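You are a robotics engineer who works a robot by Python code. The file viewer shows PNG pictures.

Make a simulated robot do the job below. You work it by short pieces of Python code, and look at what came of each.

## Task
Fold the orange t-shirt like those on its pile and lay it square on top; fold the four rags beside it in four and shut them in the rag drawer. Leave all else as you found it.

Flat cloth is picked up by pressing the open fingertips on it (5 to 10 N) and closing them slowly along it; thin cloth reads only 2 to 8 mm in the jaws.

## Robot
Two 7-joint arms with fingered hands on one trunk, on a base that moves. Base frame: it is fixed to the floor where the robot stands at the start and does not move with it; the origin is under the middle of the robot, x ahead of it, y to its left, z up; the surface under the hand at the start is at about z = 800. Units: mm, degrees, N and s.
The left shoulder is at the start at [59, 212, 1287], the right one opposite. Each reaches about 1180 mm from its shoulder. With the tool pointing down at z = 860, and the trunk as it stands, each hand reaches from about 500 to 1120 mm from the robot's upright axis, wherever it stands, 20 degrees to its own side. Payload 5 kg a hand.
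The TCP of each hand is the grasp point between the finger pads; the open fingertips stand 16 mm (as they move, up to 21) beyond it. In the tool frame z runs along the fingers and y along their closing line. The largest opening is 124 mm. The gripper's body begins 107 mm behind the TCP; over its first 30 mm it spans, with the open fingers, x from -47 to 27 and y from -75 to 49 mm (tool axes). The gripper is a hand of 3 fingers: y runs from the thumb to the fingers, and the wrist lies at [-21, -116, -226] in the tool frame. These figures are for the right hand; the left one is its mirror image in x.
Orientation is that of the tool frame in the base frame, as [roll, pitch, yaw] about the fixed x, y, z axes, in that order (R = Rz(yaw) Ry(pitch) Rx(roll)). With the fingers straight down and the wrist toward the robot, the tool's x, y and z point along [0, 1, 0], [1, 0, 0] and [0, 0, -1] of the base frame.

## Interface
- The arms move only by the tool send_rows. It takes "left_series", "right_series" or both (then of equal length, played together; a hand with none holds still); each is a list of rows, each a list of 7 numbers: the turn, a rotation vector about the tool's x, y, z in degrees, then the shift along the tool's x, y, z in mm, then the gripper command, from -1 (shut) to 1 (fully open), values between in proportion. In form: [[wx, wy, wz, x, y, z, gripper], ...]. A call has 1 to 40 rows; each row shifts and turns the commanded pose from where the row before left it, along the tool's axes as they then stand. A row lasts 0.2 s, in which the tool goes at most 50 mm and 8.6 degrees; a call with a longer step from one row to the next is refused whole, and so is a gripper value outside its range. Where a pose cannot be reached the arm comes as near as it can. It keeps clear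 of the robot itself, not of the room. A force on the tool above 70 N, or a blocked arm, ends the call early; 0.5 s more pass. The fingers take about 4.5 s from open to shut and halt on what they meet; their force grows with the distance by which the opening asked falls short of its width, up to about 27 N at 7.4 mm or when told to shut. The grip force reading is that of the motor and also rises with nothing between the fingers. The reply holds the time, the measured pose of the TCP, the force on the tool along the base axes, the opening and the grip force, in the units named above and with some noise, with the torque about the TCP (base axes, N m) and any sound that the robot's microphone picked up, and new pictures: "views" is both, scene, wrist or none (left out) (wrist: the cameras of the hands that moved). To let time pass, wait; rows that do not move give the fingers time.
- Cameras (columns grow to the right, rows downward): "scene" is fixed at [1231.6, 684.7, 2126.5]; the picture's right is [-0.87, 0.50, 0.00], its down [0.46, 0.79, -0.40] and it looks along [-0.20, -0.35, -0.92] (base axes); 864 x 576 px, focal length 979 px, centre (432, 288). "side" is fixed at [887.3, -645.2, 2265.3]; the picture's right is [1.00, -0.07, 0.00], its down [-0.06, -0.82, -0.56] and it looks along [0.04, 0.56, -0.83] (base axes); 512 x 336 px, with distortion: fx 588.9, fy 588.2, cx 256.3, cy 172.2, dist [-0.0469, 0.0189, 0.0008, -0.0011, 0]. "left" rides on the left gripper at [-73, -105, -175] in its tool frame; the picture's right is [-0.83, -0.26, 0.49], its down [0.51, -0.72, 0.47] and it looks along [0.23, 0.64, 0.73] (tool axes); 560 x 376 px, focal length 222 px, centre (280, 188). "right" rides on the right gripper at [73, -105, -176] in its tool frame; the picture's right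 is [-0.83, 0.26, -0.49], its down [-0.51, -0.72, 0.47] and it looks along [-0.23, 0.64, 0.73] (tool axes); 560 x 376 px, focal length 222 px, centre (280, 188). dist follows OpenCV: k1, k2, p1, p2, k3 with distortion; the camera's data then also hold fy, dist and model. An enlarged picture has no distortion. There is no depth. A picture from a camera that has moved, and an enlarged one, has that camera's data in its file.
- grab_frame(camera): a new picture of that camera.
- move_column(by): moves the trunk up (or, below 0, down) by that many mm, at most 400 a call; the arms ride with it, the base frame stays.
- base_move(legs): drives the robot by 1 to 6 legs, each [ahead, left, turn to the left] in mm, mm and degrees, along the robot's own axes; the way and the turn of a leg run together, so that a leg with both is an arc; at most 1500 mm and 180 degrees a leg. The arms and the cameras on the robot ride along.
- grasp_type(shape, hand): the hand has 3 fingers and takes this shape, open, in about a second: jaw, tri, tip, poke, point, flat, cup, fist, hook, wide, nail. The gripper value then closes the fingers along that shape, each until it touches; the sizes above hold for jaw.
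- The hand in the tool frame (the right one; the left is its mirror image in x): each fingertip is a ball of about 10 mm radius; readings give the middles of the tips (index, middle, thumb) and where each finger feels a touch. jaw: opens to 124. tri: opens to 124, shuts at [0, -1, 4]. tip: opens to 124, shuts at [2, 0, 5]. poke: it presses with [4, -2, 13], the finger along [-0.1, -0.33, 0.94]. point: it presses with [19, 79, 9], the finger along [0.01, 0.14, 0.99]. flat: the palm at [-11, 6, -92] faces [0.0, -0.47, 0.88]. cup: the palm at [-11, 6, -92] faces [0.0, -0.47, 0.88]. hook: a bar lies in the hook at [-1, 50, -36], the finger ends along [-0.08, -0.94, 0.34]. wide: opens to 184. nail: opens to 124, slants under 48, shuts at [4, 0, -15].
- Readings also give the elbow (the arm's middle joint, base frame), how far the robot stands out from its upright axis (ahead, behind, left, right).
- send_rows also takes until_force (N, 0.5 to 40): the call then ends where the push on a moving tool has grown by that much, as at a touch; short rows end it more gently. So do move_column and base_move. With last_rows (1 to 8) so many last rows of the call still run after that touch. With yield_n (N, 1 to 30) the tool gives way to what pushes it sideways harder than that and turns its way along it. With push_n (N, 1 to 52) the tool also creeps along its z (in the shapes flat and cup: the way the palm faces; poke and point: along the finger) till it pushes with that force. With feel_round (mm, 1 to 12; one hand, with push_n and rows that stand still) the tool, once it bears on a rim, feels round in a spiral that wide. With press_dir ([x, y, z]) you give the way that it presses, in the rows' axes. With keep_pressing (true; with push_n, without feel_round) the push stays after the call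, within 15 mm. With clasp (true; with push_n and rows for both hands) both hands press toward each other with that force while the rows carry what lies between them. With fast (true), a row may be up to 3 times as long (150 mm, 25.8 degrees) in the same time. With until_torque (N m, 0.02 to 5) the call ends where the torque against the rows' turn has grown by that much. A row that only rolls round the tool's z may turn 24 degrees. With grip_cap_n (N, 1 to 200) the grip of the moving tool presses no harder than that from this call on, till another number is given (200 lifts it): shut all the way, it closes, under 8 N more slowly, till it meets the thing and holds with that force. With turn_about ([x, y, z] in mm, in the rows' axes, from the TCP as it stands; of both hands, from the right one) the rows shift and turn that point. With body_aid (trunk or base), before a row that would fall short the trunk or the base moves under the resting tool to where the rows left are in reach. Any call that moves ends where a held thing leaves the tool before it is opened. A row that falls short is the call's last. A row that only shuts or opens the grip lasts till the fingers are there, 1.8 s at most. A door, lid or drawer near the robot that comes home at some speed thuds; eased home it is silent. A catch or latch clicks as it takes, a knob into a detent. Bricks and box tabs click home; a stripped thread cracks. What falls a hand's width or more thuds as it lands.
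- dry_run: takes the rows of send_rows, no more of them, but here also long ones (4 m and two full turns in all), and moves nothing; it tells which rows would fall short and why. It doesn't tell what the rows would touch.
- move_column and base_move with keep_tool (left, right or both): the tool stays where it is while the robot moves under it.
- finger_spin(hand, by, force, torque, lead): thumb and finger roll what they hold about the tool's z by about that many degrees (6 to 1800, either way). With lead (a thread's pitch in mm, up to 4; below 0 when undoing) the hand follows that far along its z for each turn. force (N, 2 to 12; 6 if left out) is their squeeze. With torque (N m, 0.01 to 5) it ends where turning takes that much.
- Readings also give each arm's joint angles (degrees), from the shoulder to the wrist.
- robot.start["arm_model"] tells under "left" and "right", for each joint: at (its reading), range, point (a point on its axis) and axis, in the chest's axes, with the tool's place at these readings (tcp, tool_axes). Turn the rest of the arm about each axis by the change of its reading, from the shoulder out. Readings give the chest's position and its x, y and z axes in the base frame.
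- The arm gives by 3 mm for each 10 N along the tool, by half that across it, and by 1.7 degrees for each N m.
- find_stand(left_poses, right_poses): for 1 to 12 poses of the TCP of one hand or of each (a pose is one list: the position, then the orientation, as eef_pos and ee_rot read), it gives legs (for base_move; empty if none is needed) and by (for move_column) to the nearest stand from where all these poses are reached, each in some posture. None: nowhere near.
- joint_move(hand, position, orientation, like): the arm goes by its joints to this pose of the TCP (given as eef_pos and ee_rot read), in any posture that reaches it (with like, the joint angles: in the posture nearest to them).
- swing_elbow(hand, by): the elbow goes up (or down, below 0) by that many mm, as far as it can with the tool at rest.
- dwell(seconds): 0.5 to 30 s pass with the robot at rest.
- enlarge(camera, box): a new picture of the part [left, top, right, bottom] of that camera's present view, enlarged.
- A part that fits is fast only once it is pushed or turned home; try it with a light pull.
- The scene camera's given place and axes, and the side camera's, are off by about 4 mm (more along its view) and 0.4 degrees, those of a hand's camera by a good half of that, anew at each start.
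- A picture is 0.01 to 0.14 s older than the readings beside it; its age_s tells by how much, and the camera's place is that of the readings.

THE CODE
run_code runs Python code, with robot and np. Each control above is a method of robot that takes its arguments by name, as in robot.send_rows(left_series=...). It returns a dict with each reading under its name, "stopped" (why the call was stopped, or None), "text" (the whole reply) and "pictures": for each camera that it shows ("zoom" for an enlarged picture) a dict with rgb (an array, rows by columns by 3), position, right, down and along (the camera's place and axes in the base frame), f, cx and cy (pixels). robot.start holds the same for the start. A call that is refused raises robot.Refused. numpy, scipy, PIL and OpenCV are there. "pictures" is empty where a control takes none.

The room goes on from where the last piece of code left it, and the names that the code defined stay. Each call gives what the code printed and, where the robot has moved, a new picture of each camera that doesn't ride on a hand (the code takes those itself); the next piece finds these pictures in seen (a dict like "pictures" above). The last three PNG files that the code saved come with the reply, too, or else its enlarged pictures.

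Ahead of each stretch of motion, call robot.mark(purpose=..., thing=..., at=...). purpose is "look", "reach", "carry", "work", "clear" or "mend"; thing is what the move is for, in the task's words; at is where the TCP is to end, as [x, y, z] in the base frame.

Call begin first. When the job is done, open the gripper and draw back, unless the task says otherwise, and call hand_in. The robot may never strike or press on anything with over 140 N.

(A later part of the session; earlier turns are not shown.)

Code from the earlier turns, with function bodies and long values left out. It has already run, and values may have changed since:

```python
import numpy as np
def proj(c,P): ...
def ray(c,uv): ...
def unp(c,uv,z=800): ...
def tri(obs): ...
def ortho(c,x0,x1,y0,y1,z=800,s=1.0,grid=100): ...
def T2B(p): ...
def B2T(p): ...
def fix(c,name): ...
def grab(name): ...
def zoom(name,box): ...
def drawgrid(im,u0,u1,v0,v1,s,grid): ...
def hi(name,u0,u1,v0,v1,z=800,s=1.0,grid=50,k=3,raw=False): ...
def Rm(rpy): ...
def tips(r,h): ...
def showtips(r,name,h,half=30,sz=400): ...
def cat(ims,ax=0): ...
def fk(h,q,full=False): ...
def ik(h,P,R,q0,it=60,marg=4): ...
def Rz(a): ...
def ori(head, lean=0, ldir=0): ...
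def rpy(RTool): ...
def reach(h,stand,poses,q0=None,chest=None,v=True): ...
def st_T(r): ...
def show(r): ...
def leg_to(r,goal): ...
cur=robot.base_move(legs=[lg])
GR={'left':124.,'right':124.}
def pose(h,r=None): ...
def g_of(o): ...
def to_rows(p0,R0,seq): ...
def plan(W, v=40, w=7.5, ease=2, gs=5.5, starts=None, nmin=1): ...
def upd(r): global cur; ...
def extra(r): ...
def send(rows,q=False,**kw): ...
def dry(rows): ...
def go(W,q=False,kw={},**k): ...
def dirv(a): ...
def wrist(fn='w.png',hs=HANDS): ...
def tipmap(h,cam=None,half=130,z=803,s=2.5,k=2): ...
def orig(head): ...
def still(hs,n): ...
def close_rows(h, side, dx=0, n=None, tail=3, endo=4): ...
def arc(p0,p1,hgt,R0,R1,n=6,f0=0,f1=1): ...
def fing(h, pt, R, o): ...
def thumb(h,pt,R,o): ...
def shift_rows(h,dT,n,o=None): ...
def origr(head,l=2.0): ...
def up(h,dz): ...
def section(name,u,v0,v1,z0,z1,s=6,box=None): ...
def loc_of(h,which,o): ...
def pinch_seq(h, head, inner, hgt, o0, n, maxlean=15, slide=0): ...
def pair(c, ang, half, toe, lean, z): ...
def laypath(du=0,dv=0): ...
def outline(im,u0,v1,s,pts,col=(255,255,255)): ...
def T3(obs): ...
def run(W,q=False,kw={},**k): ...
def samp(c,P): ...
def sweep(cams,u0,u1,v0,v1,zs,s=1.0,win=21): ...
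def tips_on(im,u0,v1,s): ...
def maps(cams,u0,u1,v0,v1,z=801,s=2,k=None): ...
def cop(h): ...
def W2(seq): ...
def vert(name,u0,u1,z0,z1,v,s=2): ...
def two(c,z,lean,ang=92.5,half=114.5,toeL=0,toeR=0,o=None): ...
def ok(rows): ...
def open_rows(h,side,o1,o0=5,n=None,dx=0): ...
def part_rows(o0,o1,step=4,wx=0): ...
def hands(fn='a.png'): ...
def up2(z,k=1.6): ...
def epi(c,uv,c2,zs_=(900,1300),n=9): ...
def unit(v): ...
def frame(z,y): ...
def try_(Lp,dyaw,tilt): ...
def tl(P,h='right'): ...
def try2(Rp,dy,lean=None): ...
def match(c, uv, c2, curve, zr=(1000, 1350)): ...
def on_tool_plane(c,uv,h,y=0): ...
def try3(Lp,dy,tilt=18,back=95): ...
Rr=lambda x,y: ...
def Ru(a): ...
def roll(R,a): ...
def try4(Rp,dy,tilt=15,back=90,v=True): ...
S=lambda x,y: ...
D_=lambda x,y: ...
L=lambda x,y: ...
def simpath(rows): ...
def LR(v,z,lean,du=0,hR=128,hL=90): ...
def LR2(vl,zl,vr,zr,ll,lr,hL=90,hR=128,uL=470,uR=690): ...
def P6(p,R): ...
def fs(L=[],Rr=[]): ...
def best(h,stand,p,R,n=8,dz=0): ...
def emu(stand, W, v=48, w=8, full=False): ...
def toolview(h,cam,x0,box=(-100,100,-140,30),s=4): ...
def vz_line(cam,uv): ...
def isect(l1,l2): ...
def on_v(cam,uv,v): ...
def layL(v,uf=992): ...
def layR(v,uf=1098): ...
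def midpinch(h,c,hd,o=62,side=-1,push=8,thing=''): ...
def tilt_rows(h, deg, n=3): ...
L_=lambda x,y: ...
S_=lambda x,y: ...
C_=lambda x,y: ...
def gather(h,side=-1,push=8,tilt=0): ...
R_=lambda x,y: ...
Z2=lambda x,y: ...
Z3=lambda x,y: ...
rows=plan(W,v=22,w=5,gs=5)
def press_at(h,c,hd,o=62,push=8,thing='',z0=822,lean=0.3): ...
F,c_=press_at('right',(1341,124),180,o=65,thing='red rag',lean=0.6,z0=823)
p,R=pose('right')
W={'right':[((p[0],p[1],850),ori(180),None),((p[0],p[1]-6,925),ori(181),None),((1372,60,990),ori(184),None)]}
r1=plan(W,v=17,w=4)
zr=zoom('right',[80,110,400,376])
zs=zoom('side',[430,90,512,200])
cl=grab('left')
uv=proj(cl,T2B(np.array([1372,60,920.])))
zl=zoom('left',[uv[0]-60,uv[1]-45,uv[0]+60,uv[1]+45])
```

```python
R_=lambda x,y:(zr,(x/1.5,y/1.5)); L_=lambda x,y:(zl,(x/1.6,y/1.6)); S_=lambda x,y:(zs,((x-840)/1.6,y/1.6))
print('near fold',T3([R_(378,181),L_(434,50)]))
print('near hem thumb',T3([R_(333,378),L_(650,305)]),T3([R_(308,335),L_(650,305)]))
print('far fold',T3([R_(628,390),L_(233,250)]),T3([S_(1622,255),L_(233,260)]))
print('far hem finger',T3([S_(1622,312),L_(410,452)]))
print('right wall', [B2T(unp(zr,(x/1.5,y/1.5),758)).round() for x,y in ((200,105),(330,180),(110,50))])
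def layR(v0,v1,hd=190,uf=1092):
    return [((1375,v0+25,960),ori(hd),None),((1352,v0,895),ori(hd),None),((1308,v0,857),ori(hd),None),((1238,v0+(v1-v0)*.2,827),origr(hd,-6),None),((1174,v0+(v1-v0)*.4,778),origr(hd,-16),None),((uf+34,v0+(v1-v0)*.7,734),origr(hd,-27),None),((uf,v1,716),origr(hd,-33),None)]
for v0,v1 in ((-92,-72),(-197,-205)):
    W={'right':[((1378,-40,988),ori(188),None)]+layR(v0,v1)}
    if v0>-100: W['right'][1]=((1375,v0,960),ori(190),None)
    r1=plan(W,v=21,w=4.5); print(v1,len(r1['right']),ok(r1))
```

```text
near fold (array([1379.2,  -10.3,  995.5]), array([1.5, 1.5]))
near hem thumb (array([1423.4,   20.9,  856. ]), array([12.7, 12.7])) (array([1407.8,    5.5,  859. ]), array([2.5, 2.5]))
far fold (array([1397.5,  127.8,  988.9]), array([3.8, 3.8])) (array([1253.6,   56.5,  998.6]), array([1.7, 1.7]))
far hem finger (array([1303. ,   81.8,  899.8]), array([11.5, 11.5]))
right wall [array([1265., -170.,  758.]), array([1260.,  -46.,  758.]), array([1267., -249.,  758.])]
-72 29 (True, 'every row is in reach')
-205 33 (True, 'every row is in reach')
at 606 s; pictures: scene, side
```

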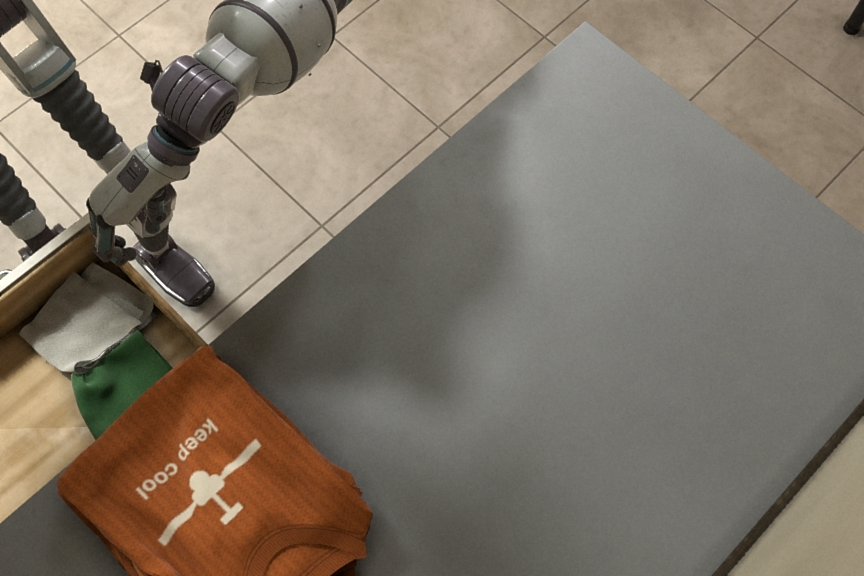

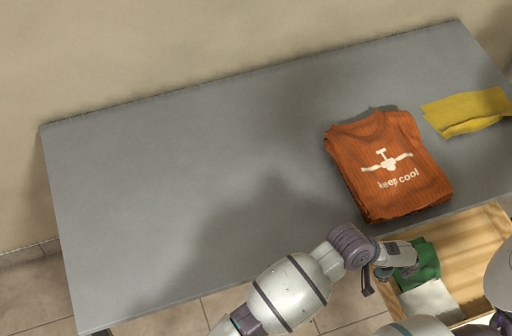

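```python
def layR(v0,v1,hd=190,uf=1108):
    return [((1354,v0,895),ori(hd),None),((1310,v0,856),ori(hd),None),((1242,v0+(v1-v0)*.2,824),origr(hd,-5),None),((1184,v0+(v1-v0)*.4,777),origr(hd,-14),None),((uf+32,v0+(v1-v0)*.7,734),origr(hd,-23),None),((uf,v1,716),origr(hd,-28),None)]
W={'right':[((1378,-40,988),ori(188),None),((1375,-94,960),ori(190),None)]+layR(-96,-74)}
r1=plan(W,v=20,w=4.5); print(len(r1['right']),ok(r1)); assert ok(r1)[0]
robot.mark(purpose='carry',thing='red rag',at=list(T2B(np.array([1108,-74,716.])).round()))
send(r1)
zr=zoom('right',[80,110,400,376]); zs=zoom('side',[400,180,512,290]); 
cl=grab('left'); uv=proj(cl,T2B(np.array([1150,-74,720.]))); print(uv)
zl=zoom('left',[uv[0]-70,uv[1]-50,uv[0]+70,uv[1]+50])
cat([up2(zr,1.5),up2(zs,1.6)],1).save('a.png'); maps(['right','side'],980,1290,-220,60,z=694,s=2.5).save('b.png')
```

```text
30 (True, 'every row is in reach')
  >> ["right joints allow a turn about the tool's z of: [60.0, -230.0]"]
t=612.3 stopped: None stand [ 789.5 -548.9   89.7] chest z 1292.4
  left [ 801.  -149.8  900.7] head -0 z [ 0.14 -0.   -0.99] F [ 0.6  0.4 -0.2] open 27.1 gf 0.0 q [57, 48, -58, 137, 69, -62, -17] el [ 248. -273. 1010.]
  right [1107.6  -76.4  717.1] head -170 z [ 0.46  0.08 -0.88] F [-0.  -0.4 -0.7] open 11.0 gf 27.0 q [33, 53, -34, 117, -124, 86, 121] el [1372. -405.  989.]
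[265.48510797 173.0046105 ]
at 613 s; pictures: scene, side, a.png, b.png
```

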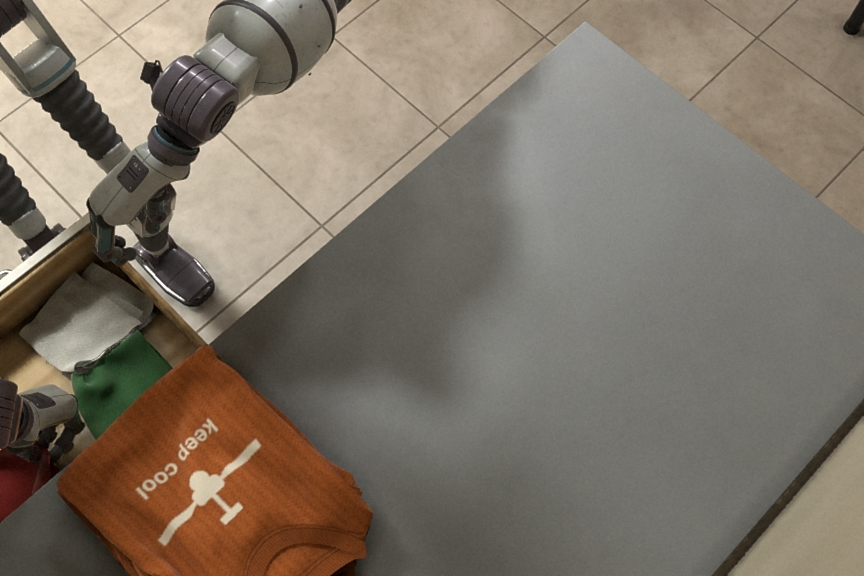

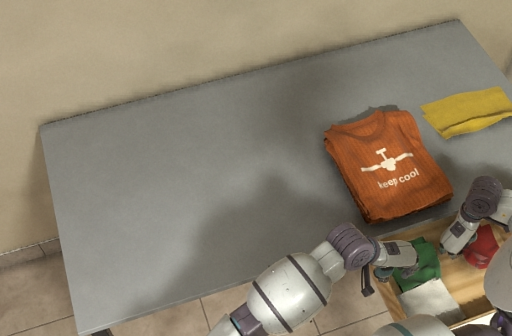

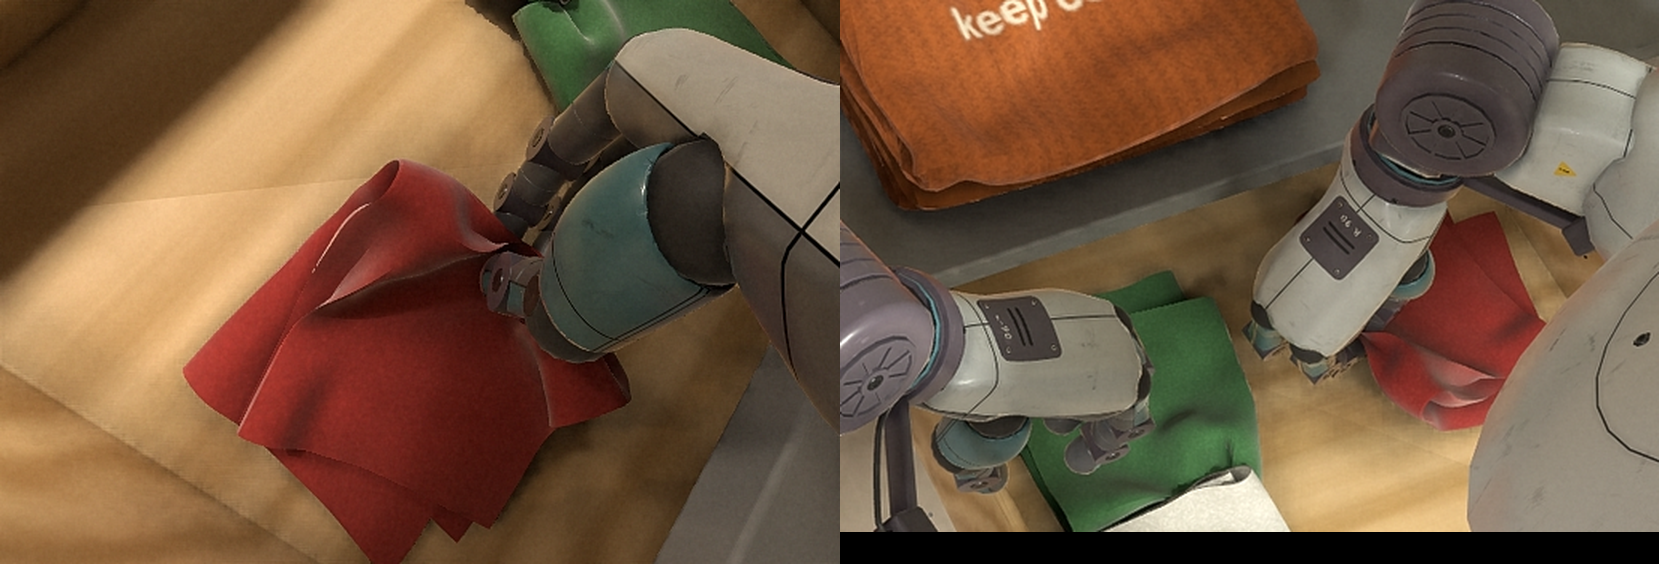

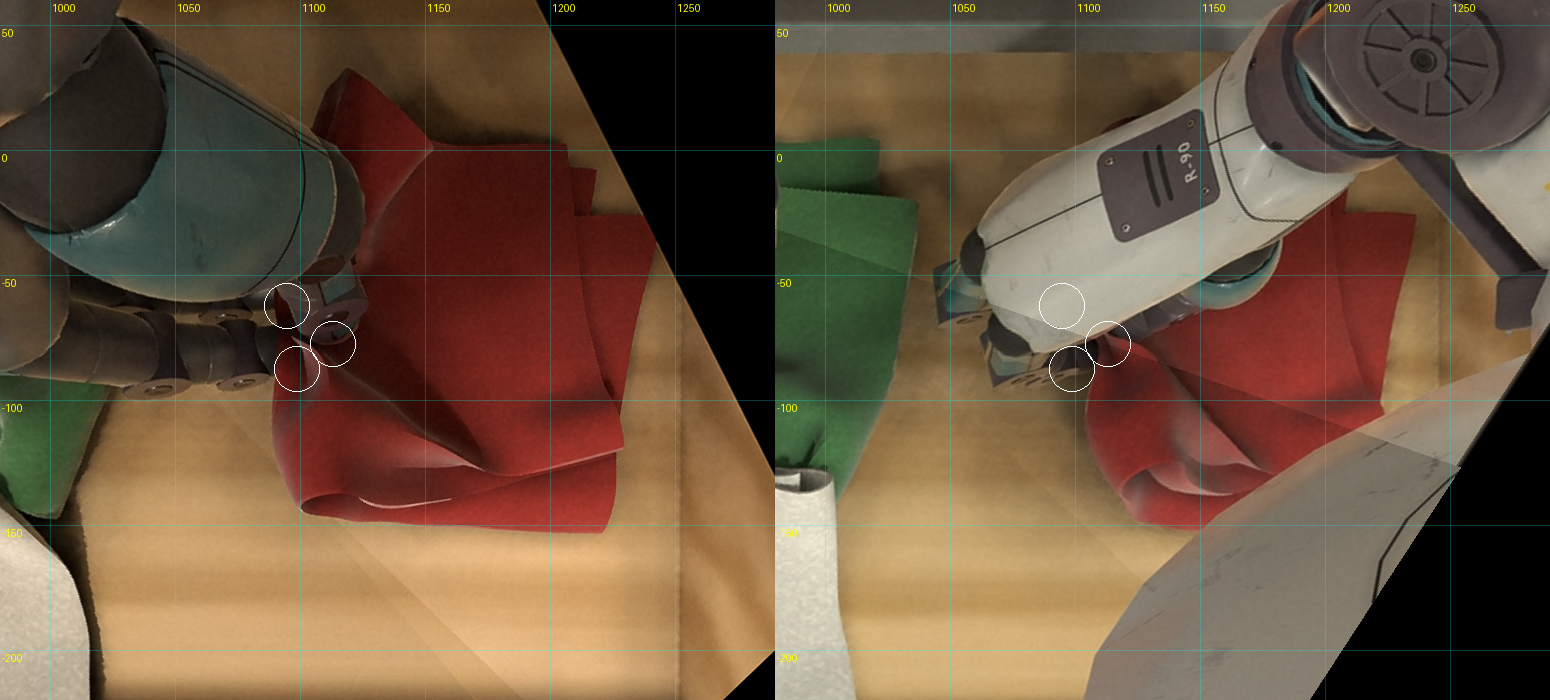

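```python
rel=[((1111,-76,719),None,22),((1092,-79,719),None,26),((1074,-82,726),None,28),((1095,-98,790),origr(192,-16),34)]
def layY(v0=-197,v1=-205,hd=0,uf=1100,le=25):
    return [((1375,-150,945),ori(hd),None),((1356,v0,893),ori(hd),None),((1310,v0,856),ori(hd),None),((1242,v0+(v1-v0)*.2,824),origr(hd,le*.2),None),((1184,v0+(v1-v0)*.4,777),origr(hd,le*.55),None),((uf+34,v0+(v1-v0)*.7,734),origr(hd,le*.85),None),((uf,v1,716),origr(hd,le),None)]
for nm,mid in [('via270',[((1190,-90,890),ori(212),46),((1290,-10,930),ori(262),56),((1340,150,920),ori(320),62),((1348,300,880),ori(360),64)]),
               ('via90',[((1200,-90,890),ori(170),46),((1310,-10,930),ori(115),56),((1345,150,920),ori(50),62),((1348,300,880),ori(0),64)])]:
    t=[((1348,315,820),ori(0),None),((1320,315,820),ori(0),None),((1330,280,985),ori(0),None),((1370,0,990),ori(0),None)]
    print(nm,emu(st_T(cur),{'right':rel+mid+t},v=50,w=10,full=True))
    print('   ',emu(st_T(cur),{'right':rel+mid+t+layY()},v=85,w=18,full=True))
```

```text
via270 (32, 'every row is in reach')
    (25, 'every row is in reach')
via90 (34, 'right hand would fall short: row 16, 17, 18, 19, 20, 21, 22, 23, 24, 25, 26, 27, 28, 29, 30, 31, 32, 33, 34 (row 16: joint 5, 7 at its end (1 is at the shoulder); short by 14.0 mm and 6.0 degrees; another posture of the arm reaches the last pose; with body_aid the robot looks for a place from which the rows are in reach)')
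    (26, 'right hand would fall short: row 9, 10, 11, 12, 13, 14, 15, 16, 17, 18, 19, 20, 21, 22, 23, 24, 25, 26 (row 9: joint 5, 7 at its end (1 is at the shoulder); short by 8.0 mm and 3.0 degrees; another posture of the arm reaches the last pose; with body_aid the robot looks for a place from which the rows are in reach)')
at 613 s; pictures: scene, side
```

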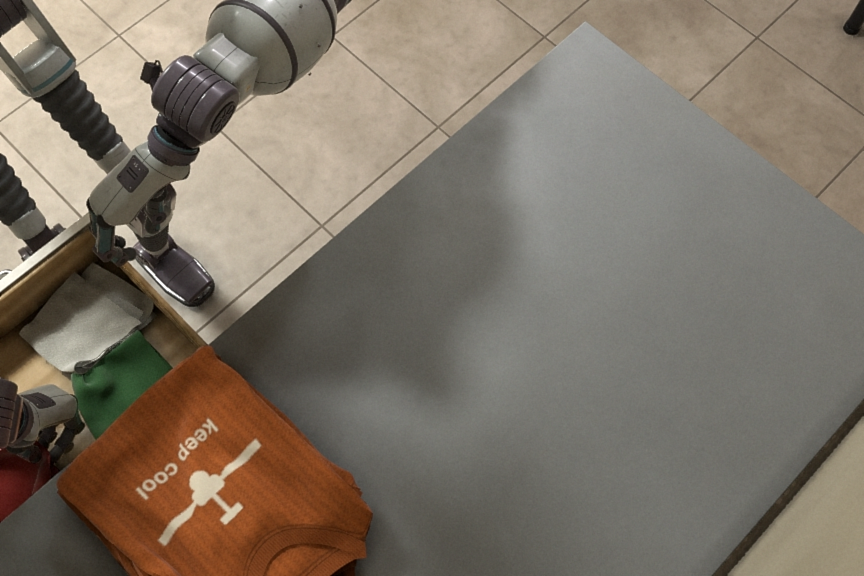

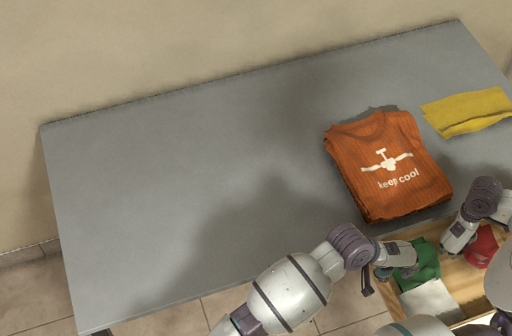

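```python
robot.mark(purpose='clear',thing='red rag',at=list(T2B(np.array([1170,-95,875.])).round()))
GR['right']=10
r1=plan({'right':rel+[((1170,-95,875),ori(205),44)]},v=19,w=5,gs=5); print(len(r1['right']),ok(r1)); assert ok(r1)[0]
send(r1)
zr=zoom('right',[80,110,400,376]); zs=zoom('side',[400,180,512,290]); 
cat([up2(zr,1.5),up2(zs,1.6)],1).save('a.png'); maps(['right','side'],980,1290,-220,60,z=694,s=2.5).save('b.png')
hi('side',1150,1550,200,430,z=803,s=3,k=5).save('c.png')
```

```text
17 (True, 'every row is in reach')
  >> ["right joints allow a turn about the tool's z of: [80.0, -280.0]"]
t=617.0 stopped: None stand [ 789.5 -549.    89.7] chest z 1291.4
  left [ 800.9 -149.9  900.9] head -0 z [ 0.14  0.   -0.99] F [ 0.4  0.8 -0.2] open 27.1 gf 0.0 q [58, 48, -57, 137, 69, -62, -17] el [ 248. -272. 1009.]
  right [1170.8  -95.7  875.3] head -155 z [ 0.  0. -1.] F [-0.1 -0.2 -0.9] open 41.6 gf 0.0 q [29, 67, -14, 114, -77, 91, 93] el [1439. -435. 1091.]
at 617 s; pictures: scene, side, a.png, b.png, c.png
```

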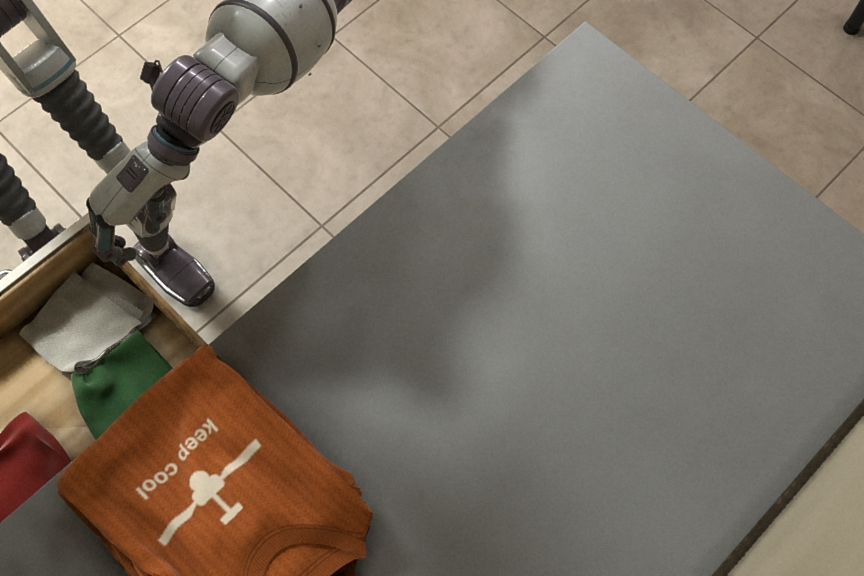

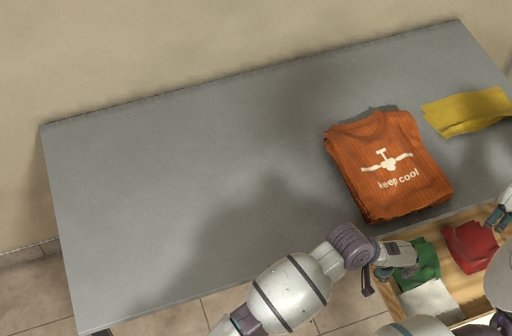

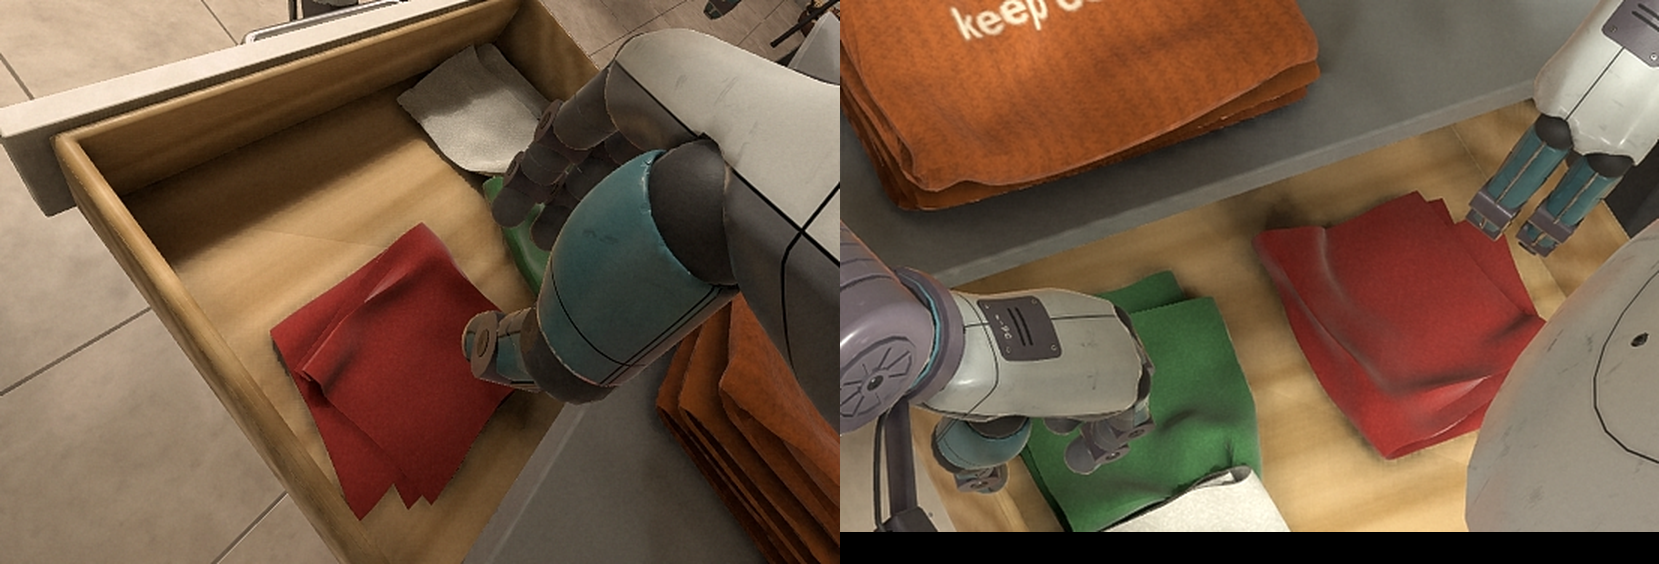

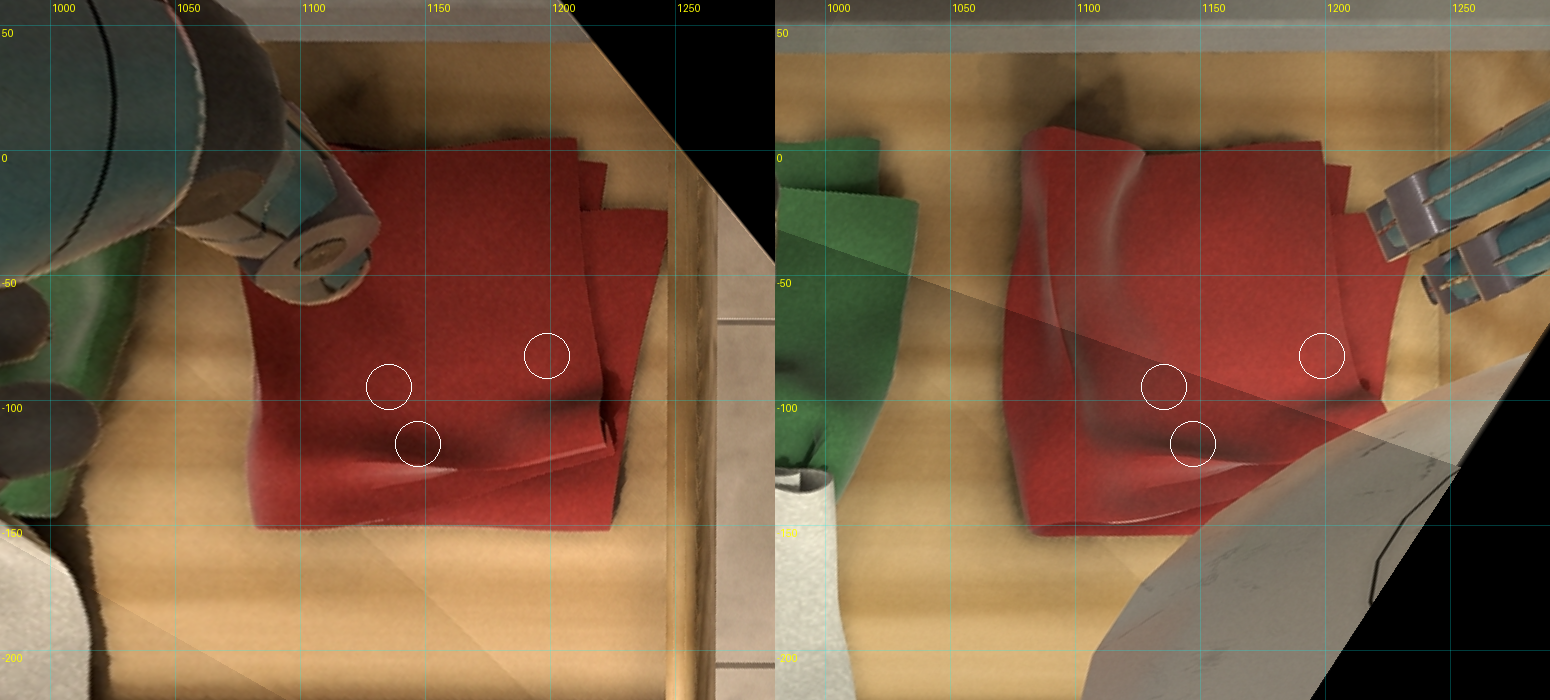

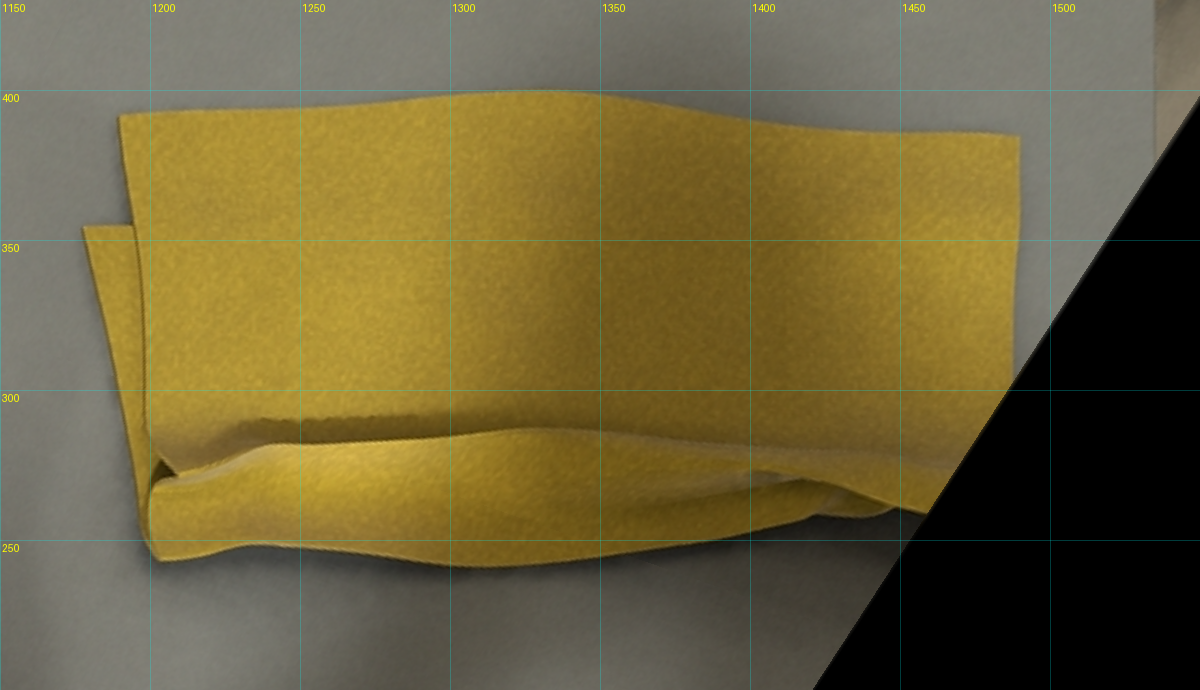

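```python
Wr=[((1290,-10,930),ori(262),54),((1340,150,920),ori(320),62),((1349,316,868),ori(360),64)]
Wl=[((750,-145,910),origr(2,8),30),((690,-135,922),origr(5,8),36),((630,-120,930),origr(8,8),44)]
r1=plan({'right':Wr,'left':Wl},v=36,w=7.5); print(len(r1['right']),ok(r1)); assert ok(r1)[0]
robot.mark(purpose='reach',thing='yellow rag',at=list(T2B(np.array([1349,316,868.])).round()))
send(r1)
cat([tipmap('right',half=200,s=2),tipmap('right','side',half=200,s=2,k=5)],1).save('b.png')
hands('a.png')
```

```text
23 (True, 'every row is in reach')
  >> ["left joints allow a turn about the tool's z of: [190.0, -20.0]", "right joints allow a turn about the tool's z of: [40.0, -90.0]"]
t=622.4 stopped: None stand [ 789.5 -549.    89.7] chest z 1291.4
  left [ 629.6 -120.4  930.5] head 8 z [ 0.13  0.02 -0.99] F [ 0.5  0.4 -0.3] open 41.8 gf 0.1 q [52, 74, -46, 137, 91, -50, -33] el [ 128. -384. 1155.]
  right [1349.5  315.8  867.3] head -0 z [-0.   -0.01 -1.  ] F [-0.1 -0.4 -0.7] open 61.8 gf 0.0 q [110, 42, -112, 58, -115, 81, -66] el [1301. -114. 1249.]
at 622 s; pictures: scene, side, b.png, a.png
```

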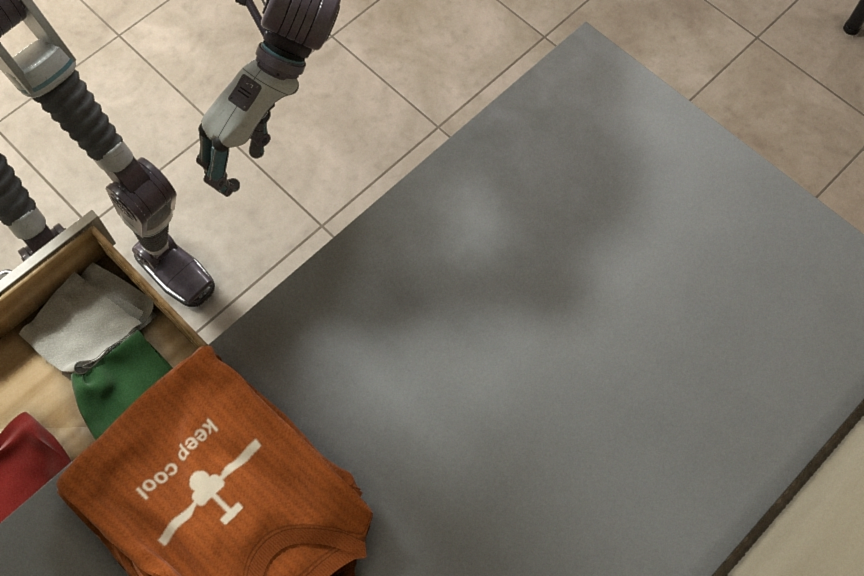

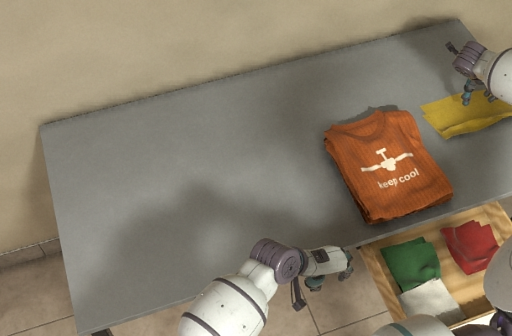

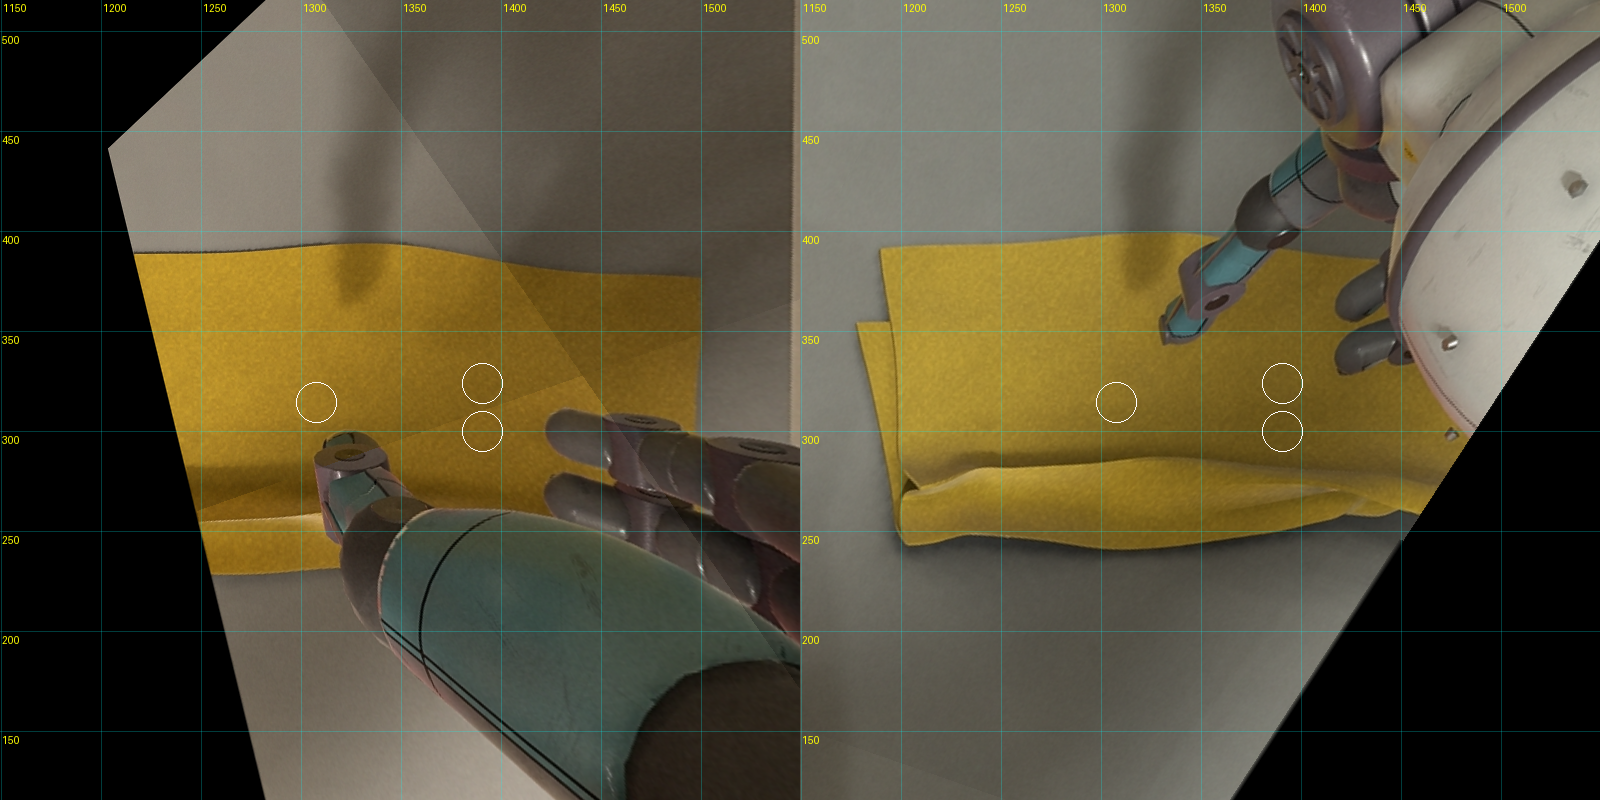

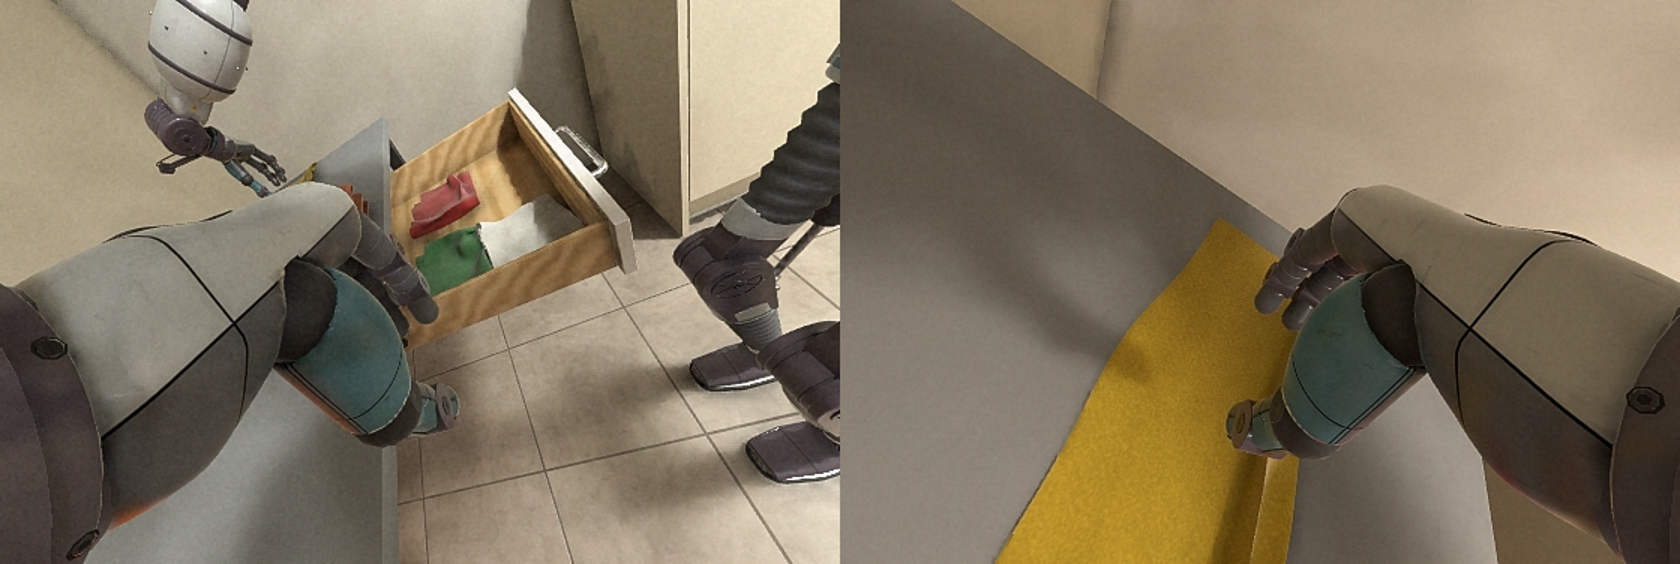

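```python
F,c_=press_at('right',(1353,317),-1,o=65,thing='yellow rag',lean=0.5,z0=822)
if F>4 and abs(c_)<36:
    gather('right',tilt=-c_/22.)
cat([up2(zoom('right',[90,110,400,376]),1.5),up2(zoom('side',[410,60,512,160]),1.6)],1).save('a.png')
maps(['right','side'],1150,1550,180,460,z=803,s=2).save('b.png')
```

```text
>> ["right joints allow a turn about the tool's z of: [30.0, -80.0]"]
  >> ['left_mean force: [0.3, 0.41, 0.02]', 'right_mean force: [0.45, 0.19, 4.26]', "right joints allow a turn about the tool's z of: [30.0, -80.0]"]
pressed [1353.5  317.2  820.1] [1.  0.7 8.4] cop -26.9
  >> ['left_mean force: [0.29, 0.55, 0.06]', 'right_mean force: [2.19, 0.11, 8.31]', "right joints allow a turn about the tool's z of: [30.0, -80.0]"]
t=629.0 stopped: None stand [ 789.5 -549.    89.7] chest z 1291.4
  left [ 629.5 -121.   930.4] head 8 z [ 0.13  0.02 -0.99] F [0.4 0.5 0.2] open 41.8 gf 0.1 q [52, 74, -46, 137, 91, -50, -33] el [ 128. -384. 1154.]
  right [1323.5  317.7  819. ] head -1 z [-0.    0.01 -1.  ] F [1.5 0.3 6.4] open 12.5 gf 26.8 q [106, 39, -112, 56, -116, 79, -63] el [1281. -101. 1222.]
at 629 s; pictures: scene, side, a.png, b.png
```

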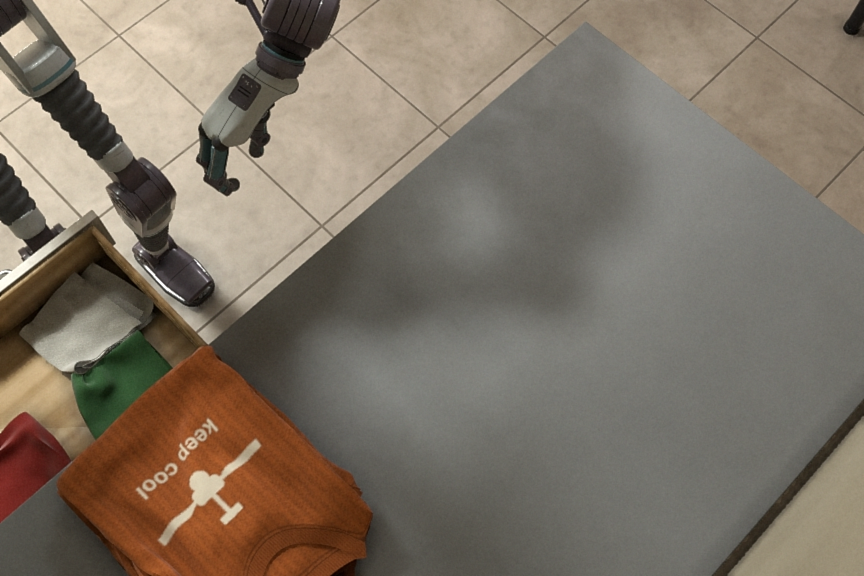

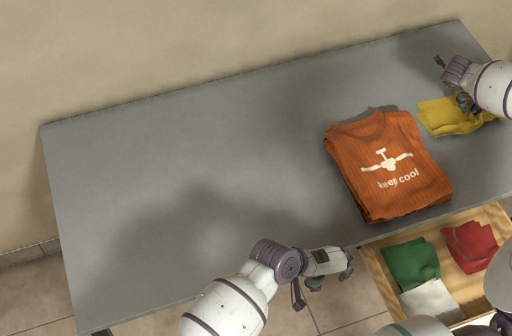

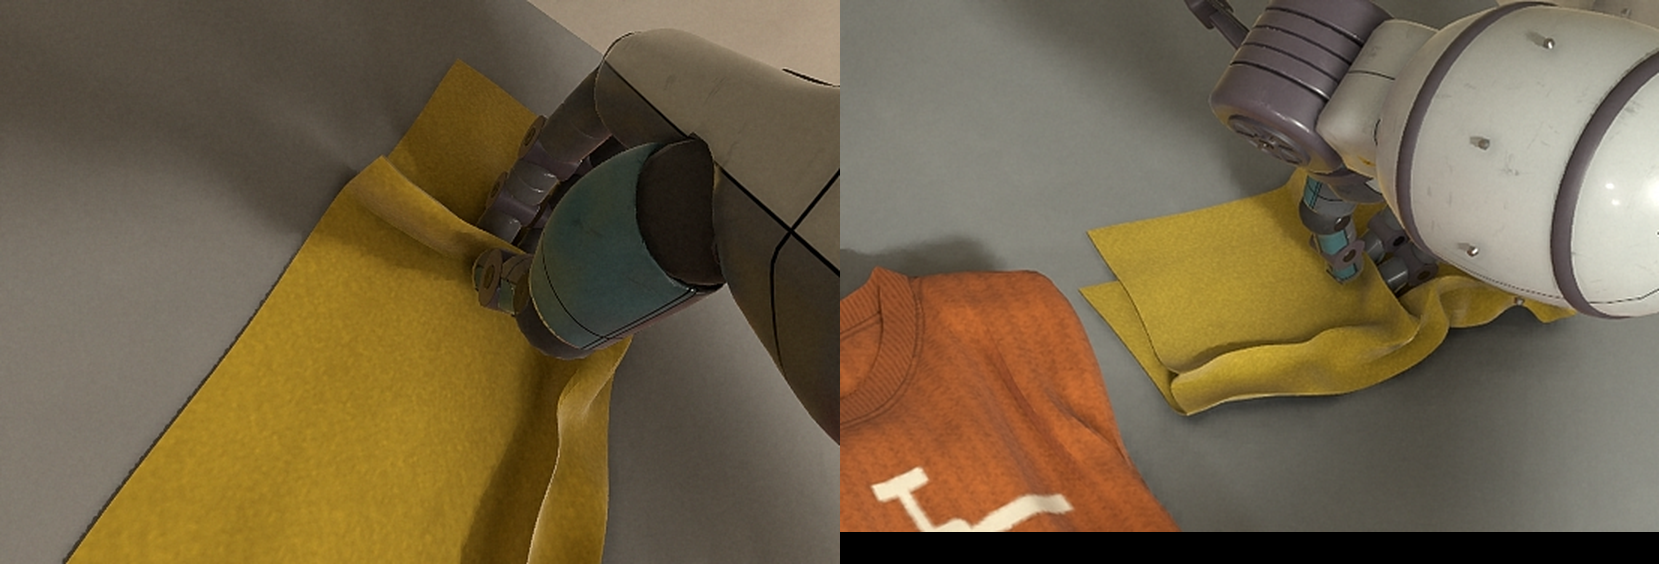

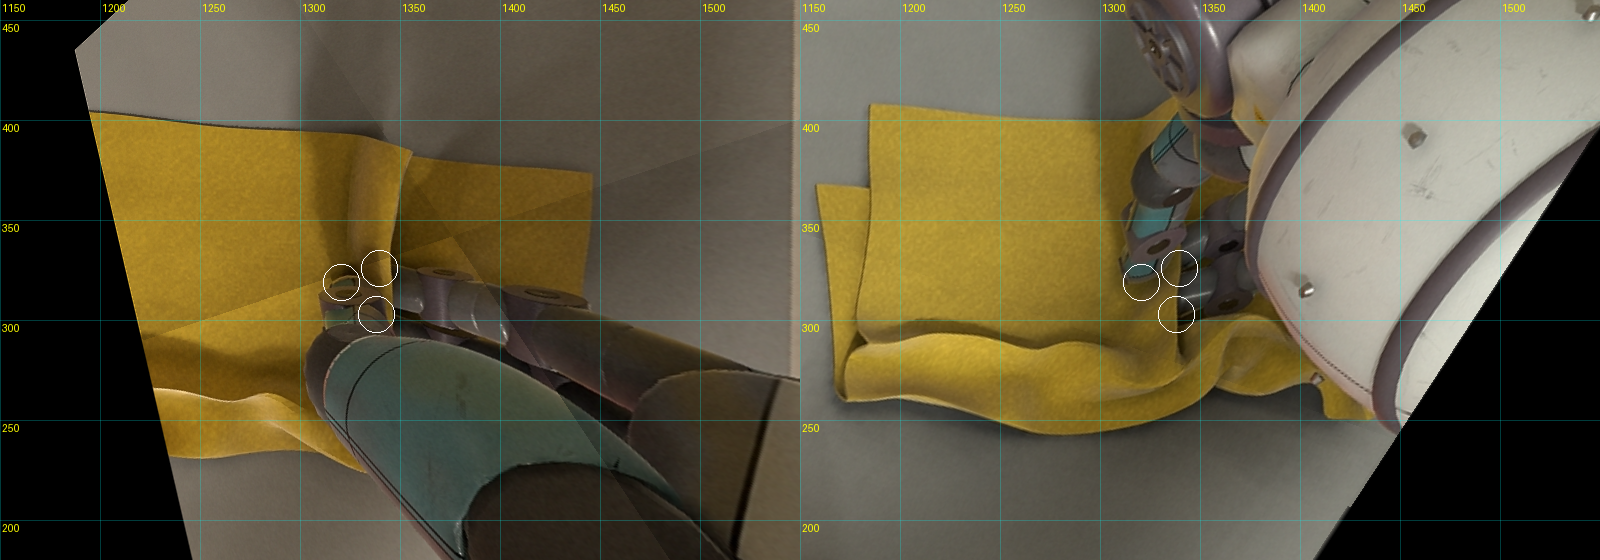

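```python
robot.mark(purpose='work',thing='yellow rag',at=list(T2B(np.array([1345,150,995.])).round()))
p,R=pose('right')
W={'right':[((p[0],p[1],850),ori(-1),None),((p[0],p[1]-6,925),ori(0),None),((1328,275,985),ori(2),None),((1345,150,995),ori(5),None)]}
r1=plan(W,v=18,w=4); print(len(r1['right']),ok(r1)); assert ok(r1)[0]
send(r1)
zr=zoom('right',[80,110,400,376]); zs=zoom('side',[420,70,512,170]); 
cl=grab('left'); uv=proj(cl,T2B(np.array([1345,150,925.]))); print(uv)
zl=zoom('left',[uv[0]-50,uv[1]-38,uv[0]+50,uv[1]+38])
cat([up2(zr,1.5),up2(zs,1.6)],1).save('a.png'); up2(zl,1.6).save('b.png')
```

```text
20 (True, 'every row is in reach')
  >> ["right joints allow a turn about the tool's z of: [250.0, -90.0]"]
t=633.4 stopped: None stand [ 789.5 -548.9   89.7] chest z 1291.5
  left [ 629.6 -120.3  930.3] head 8 z [ 0.13  0.02 -0.99] F [0.4 0.6 0.3] open 41.8 gf 0.0 q [52, 74, -46, 137, 91, -50, -33] el [ 128. -385. 1155.]
  right [1344.8  150.7  991. ] head 5 z [-0.01 -0.   -1.  ] F [-0.1 -0.2 -0.8] open 7.3 gf 27.4 q [123, 66, -111, 99, -120, 95, -61] el [1428. -267. 1310.]
[200.92696369  89.92365807]
at 634 s; pictures: scene, side, a.png, b.png
```

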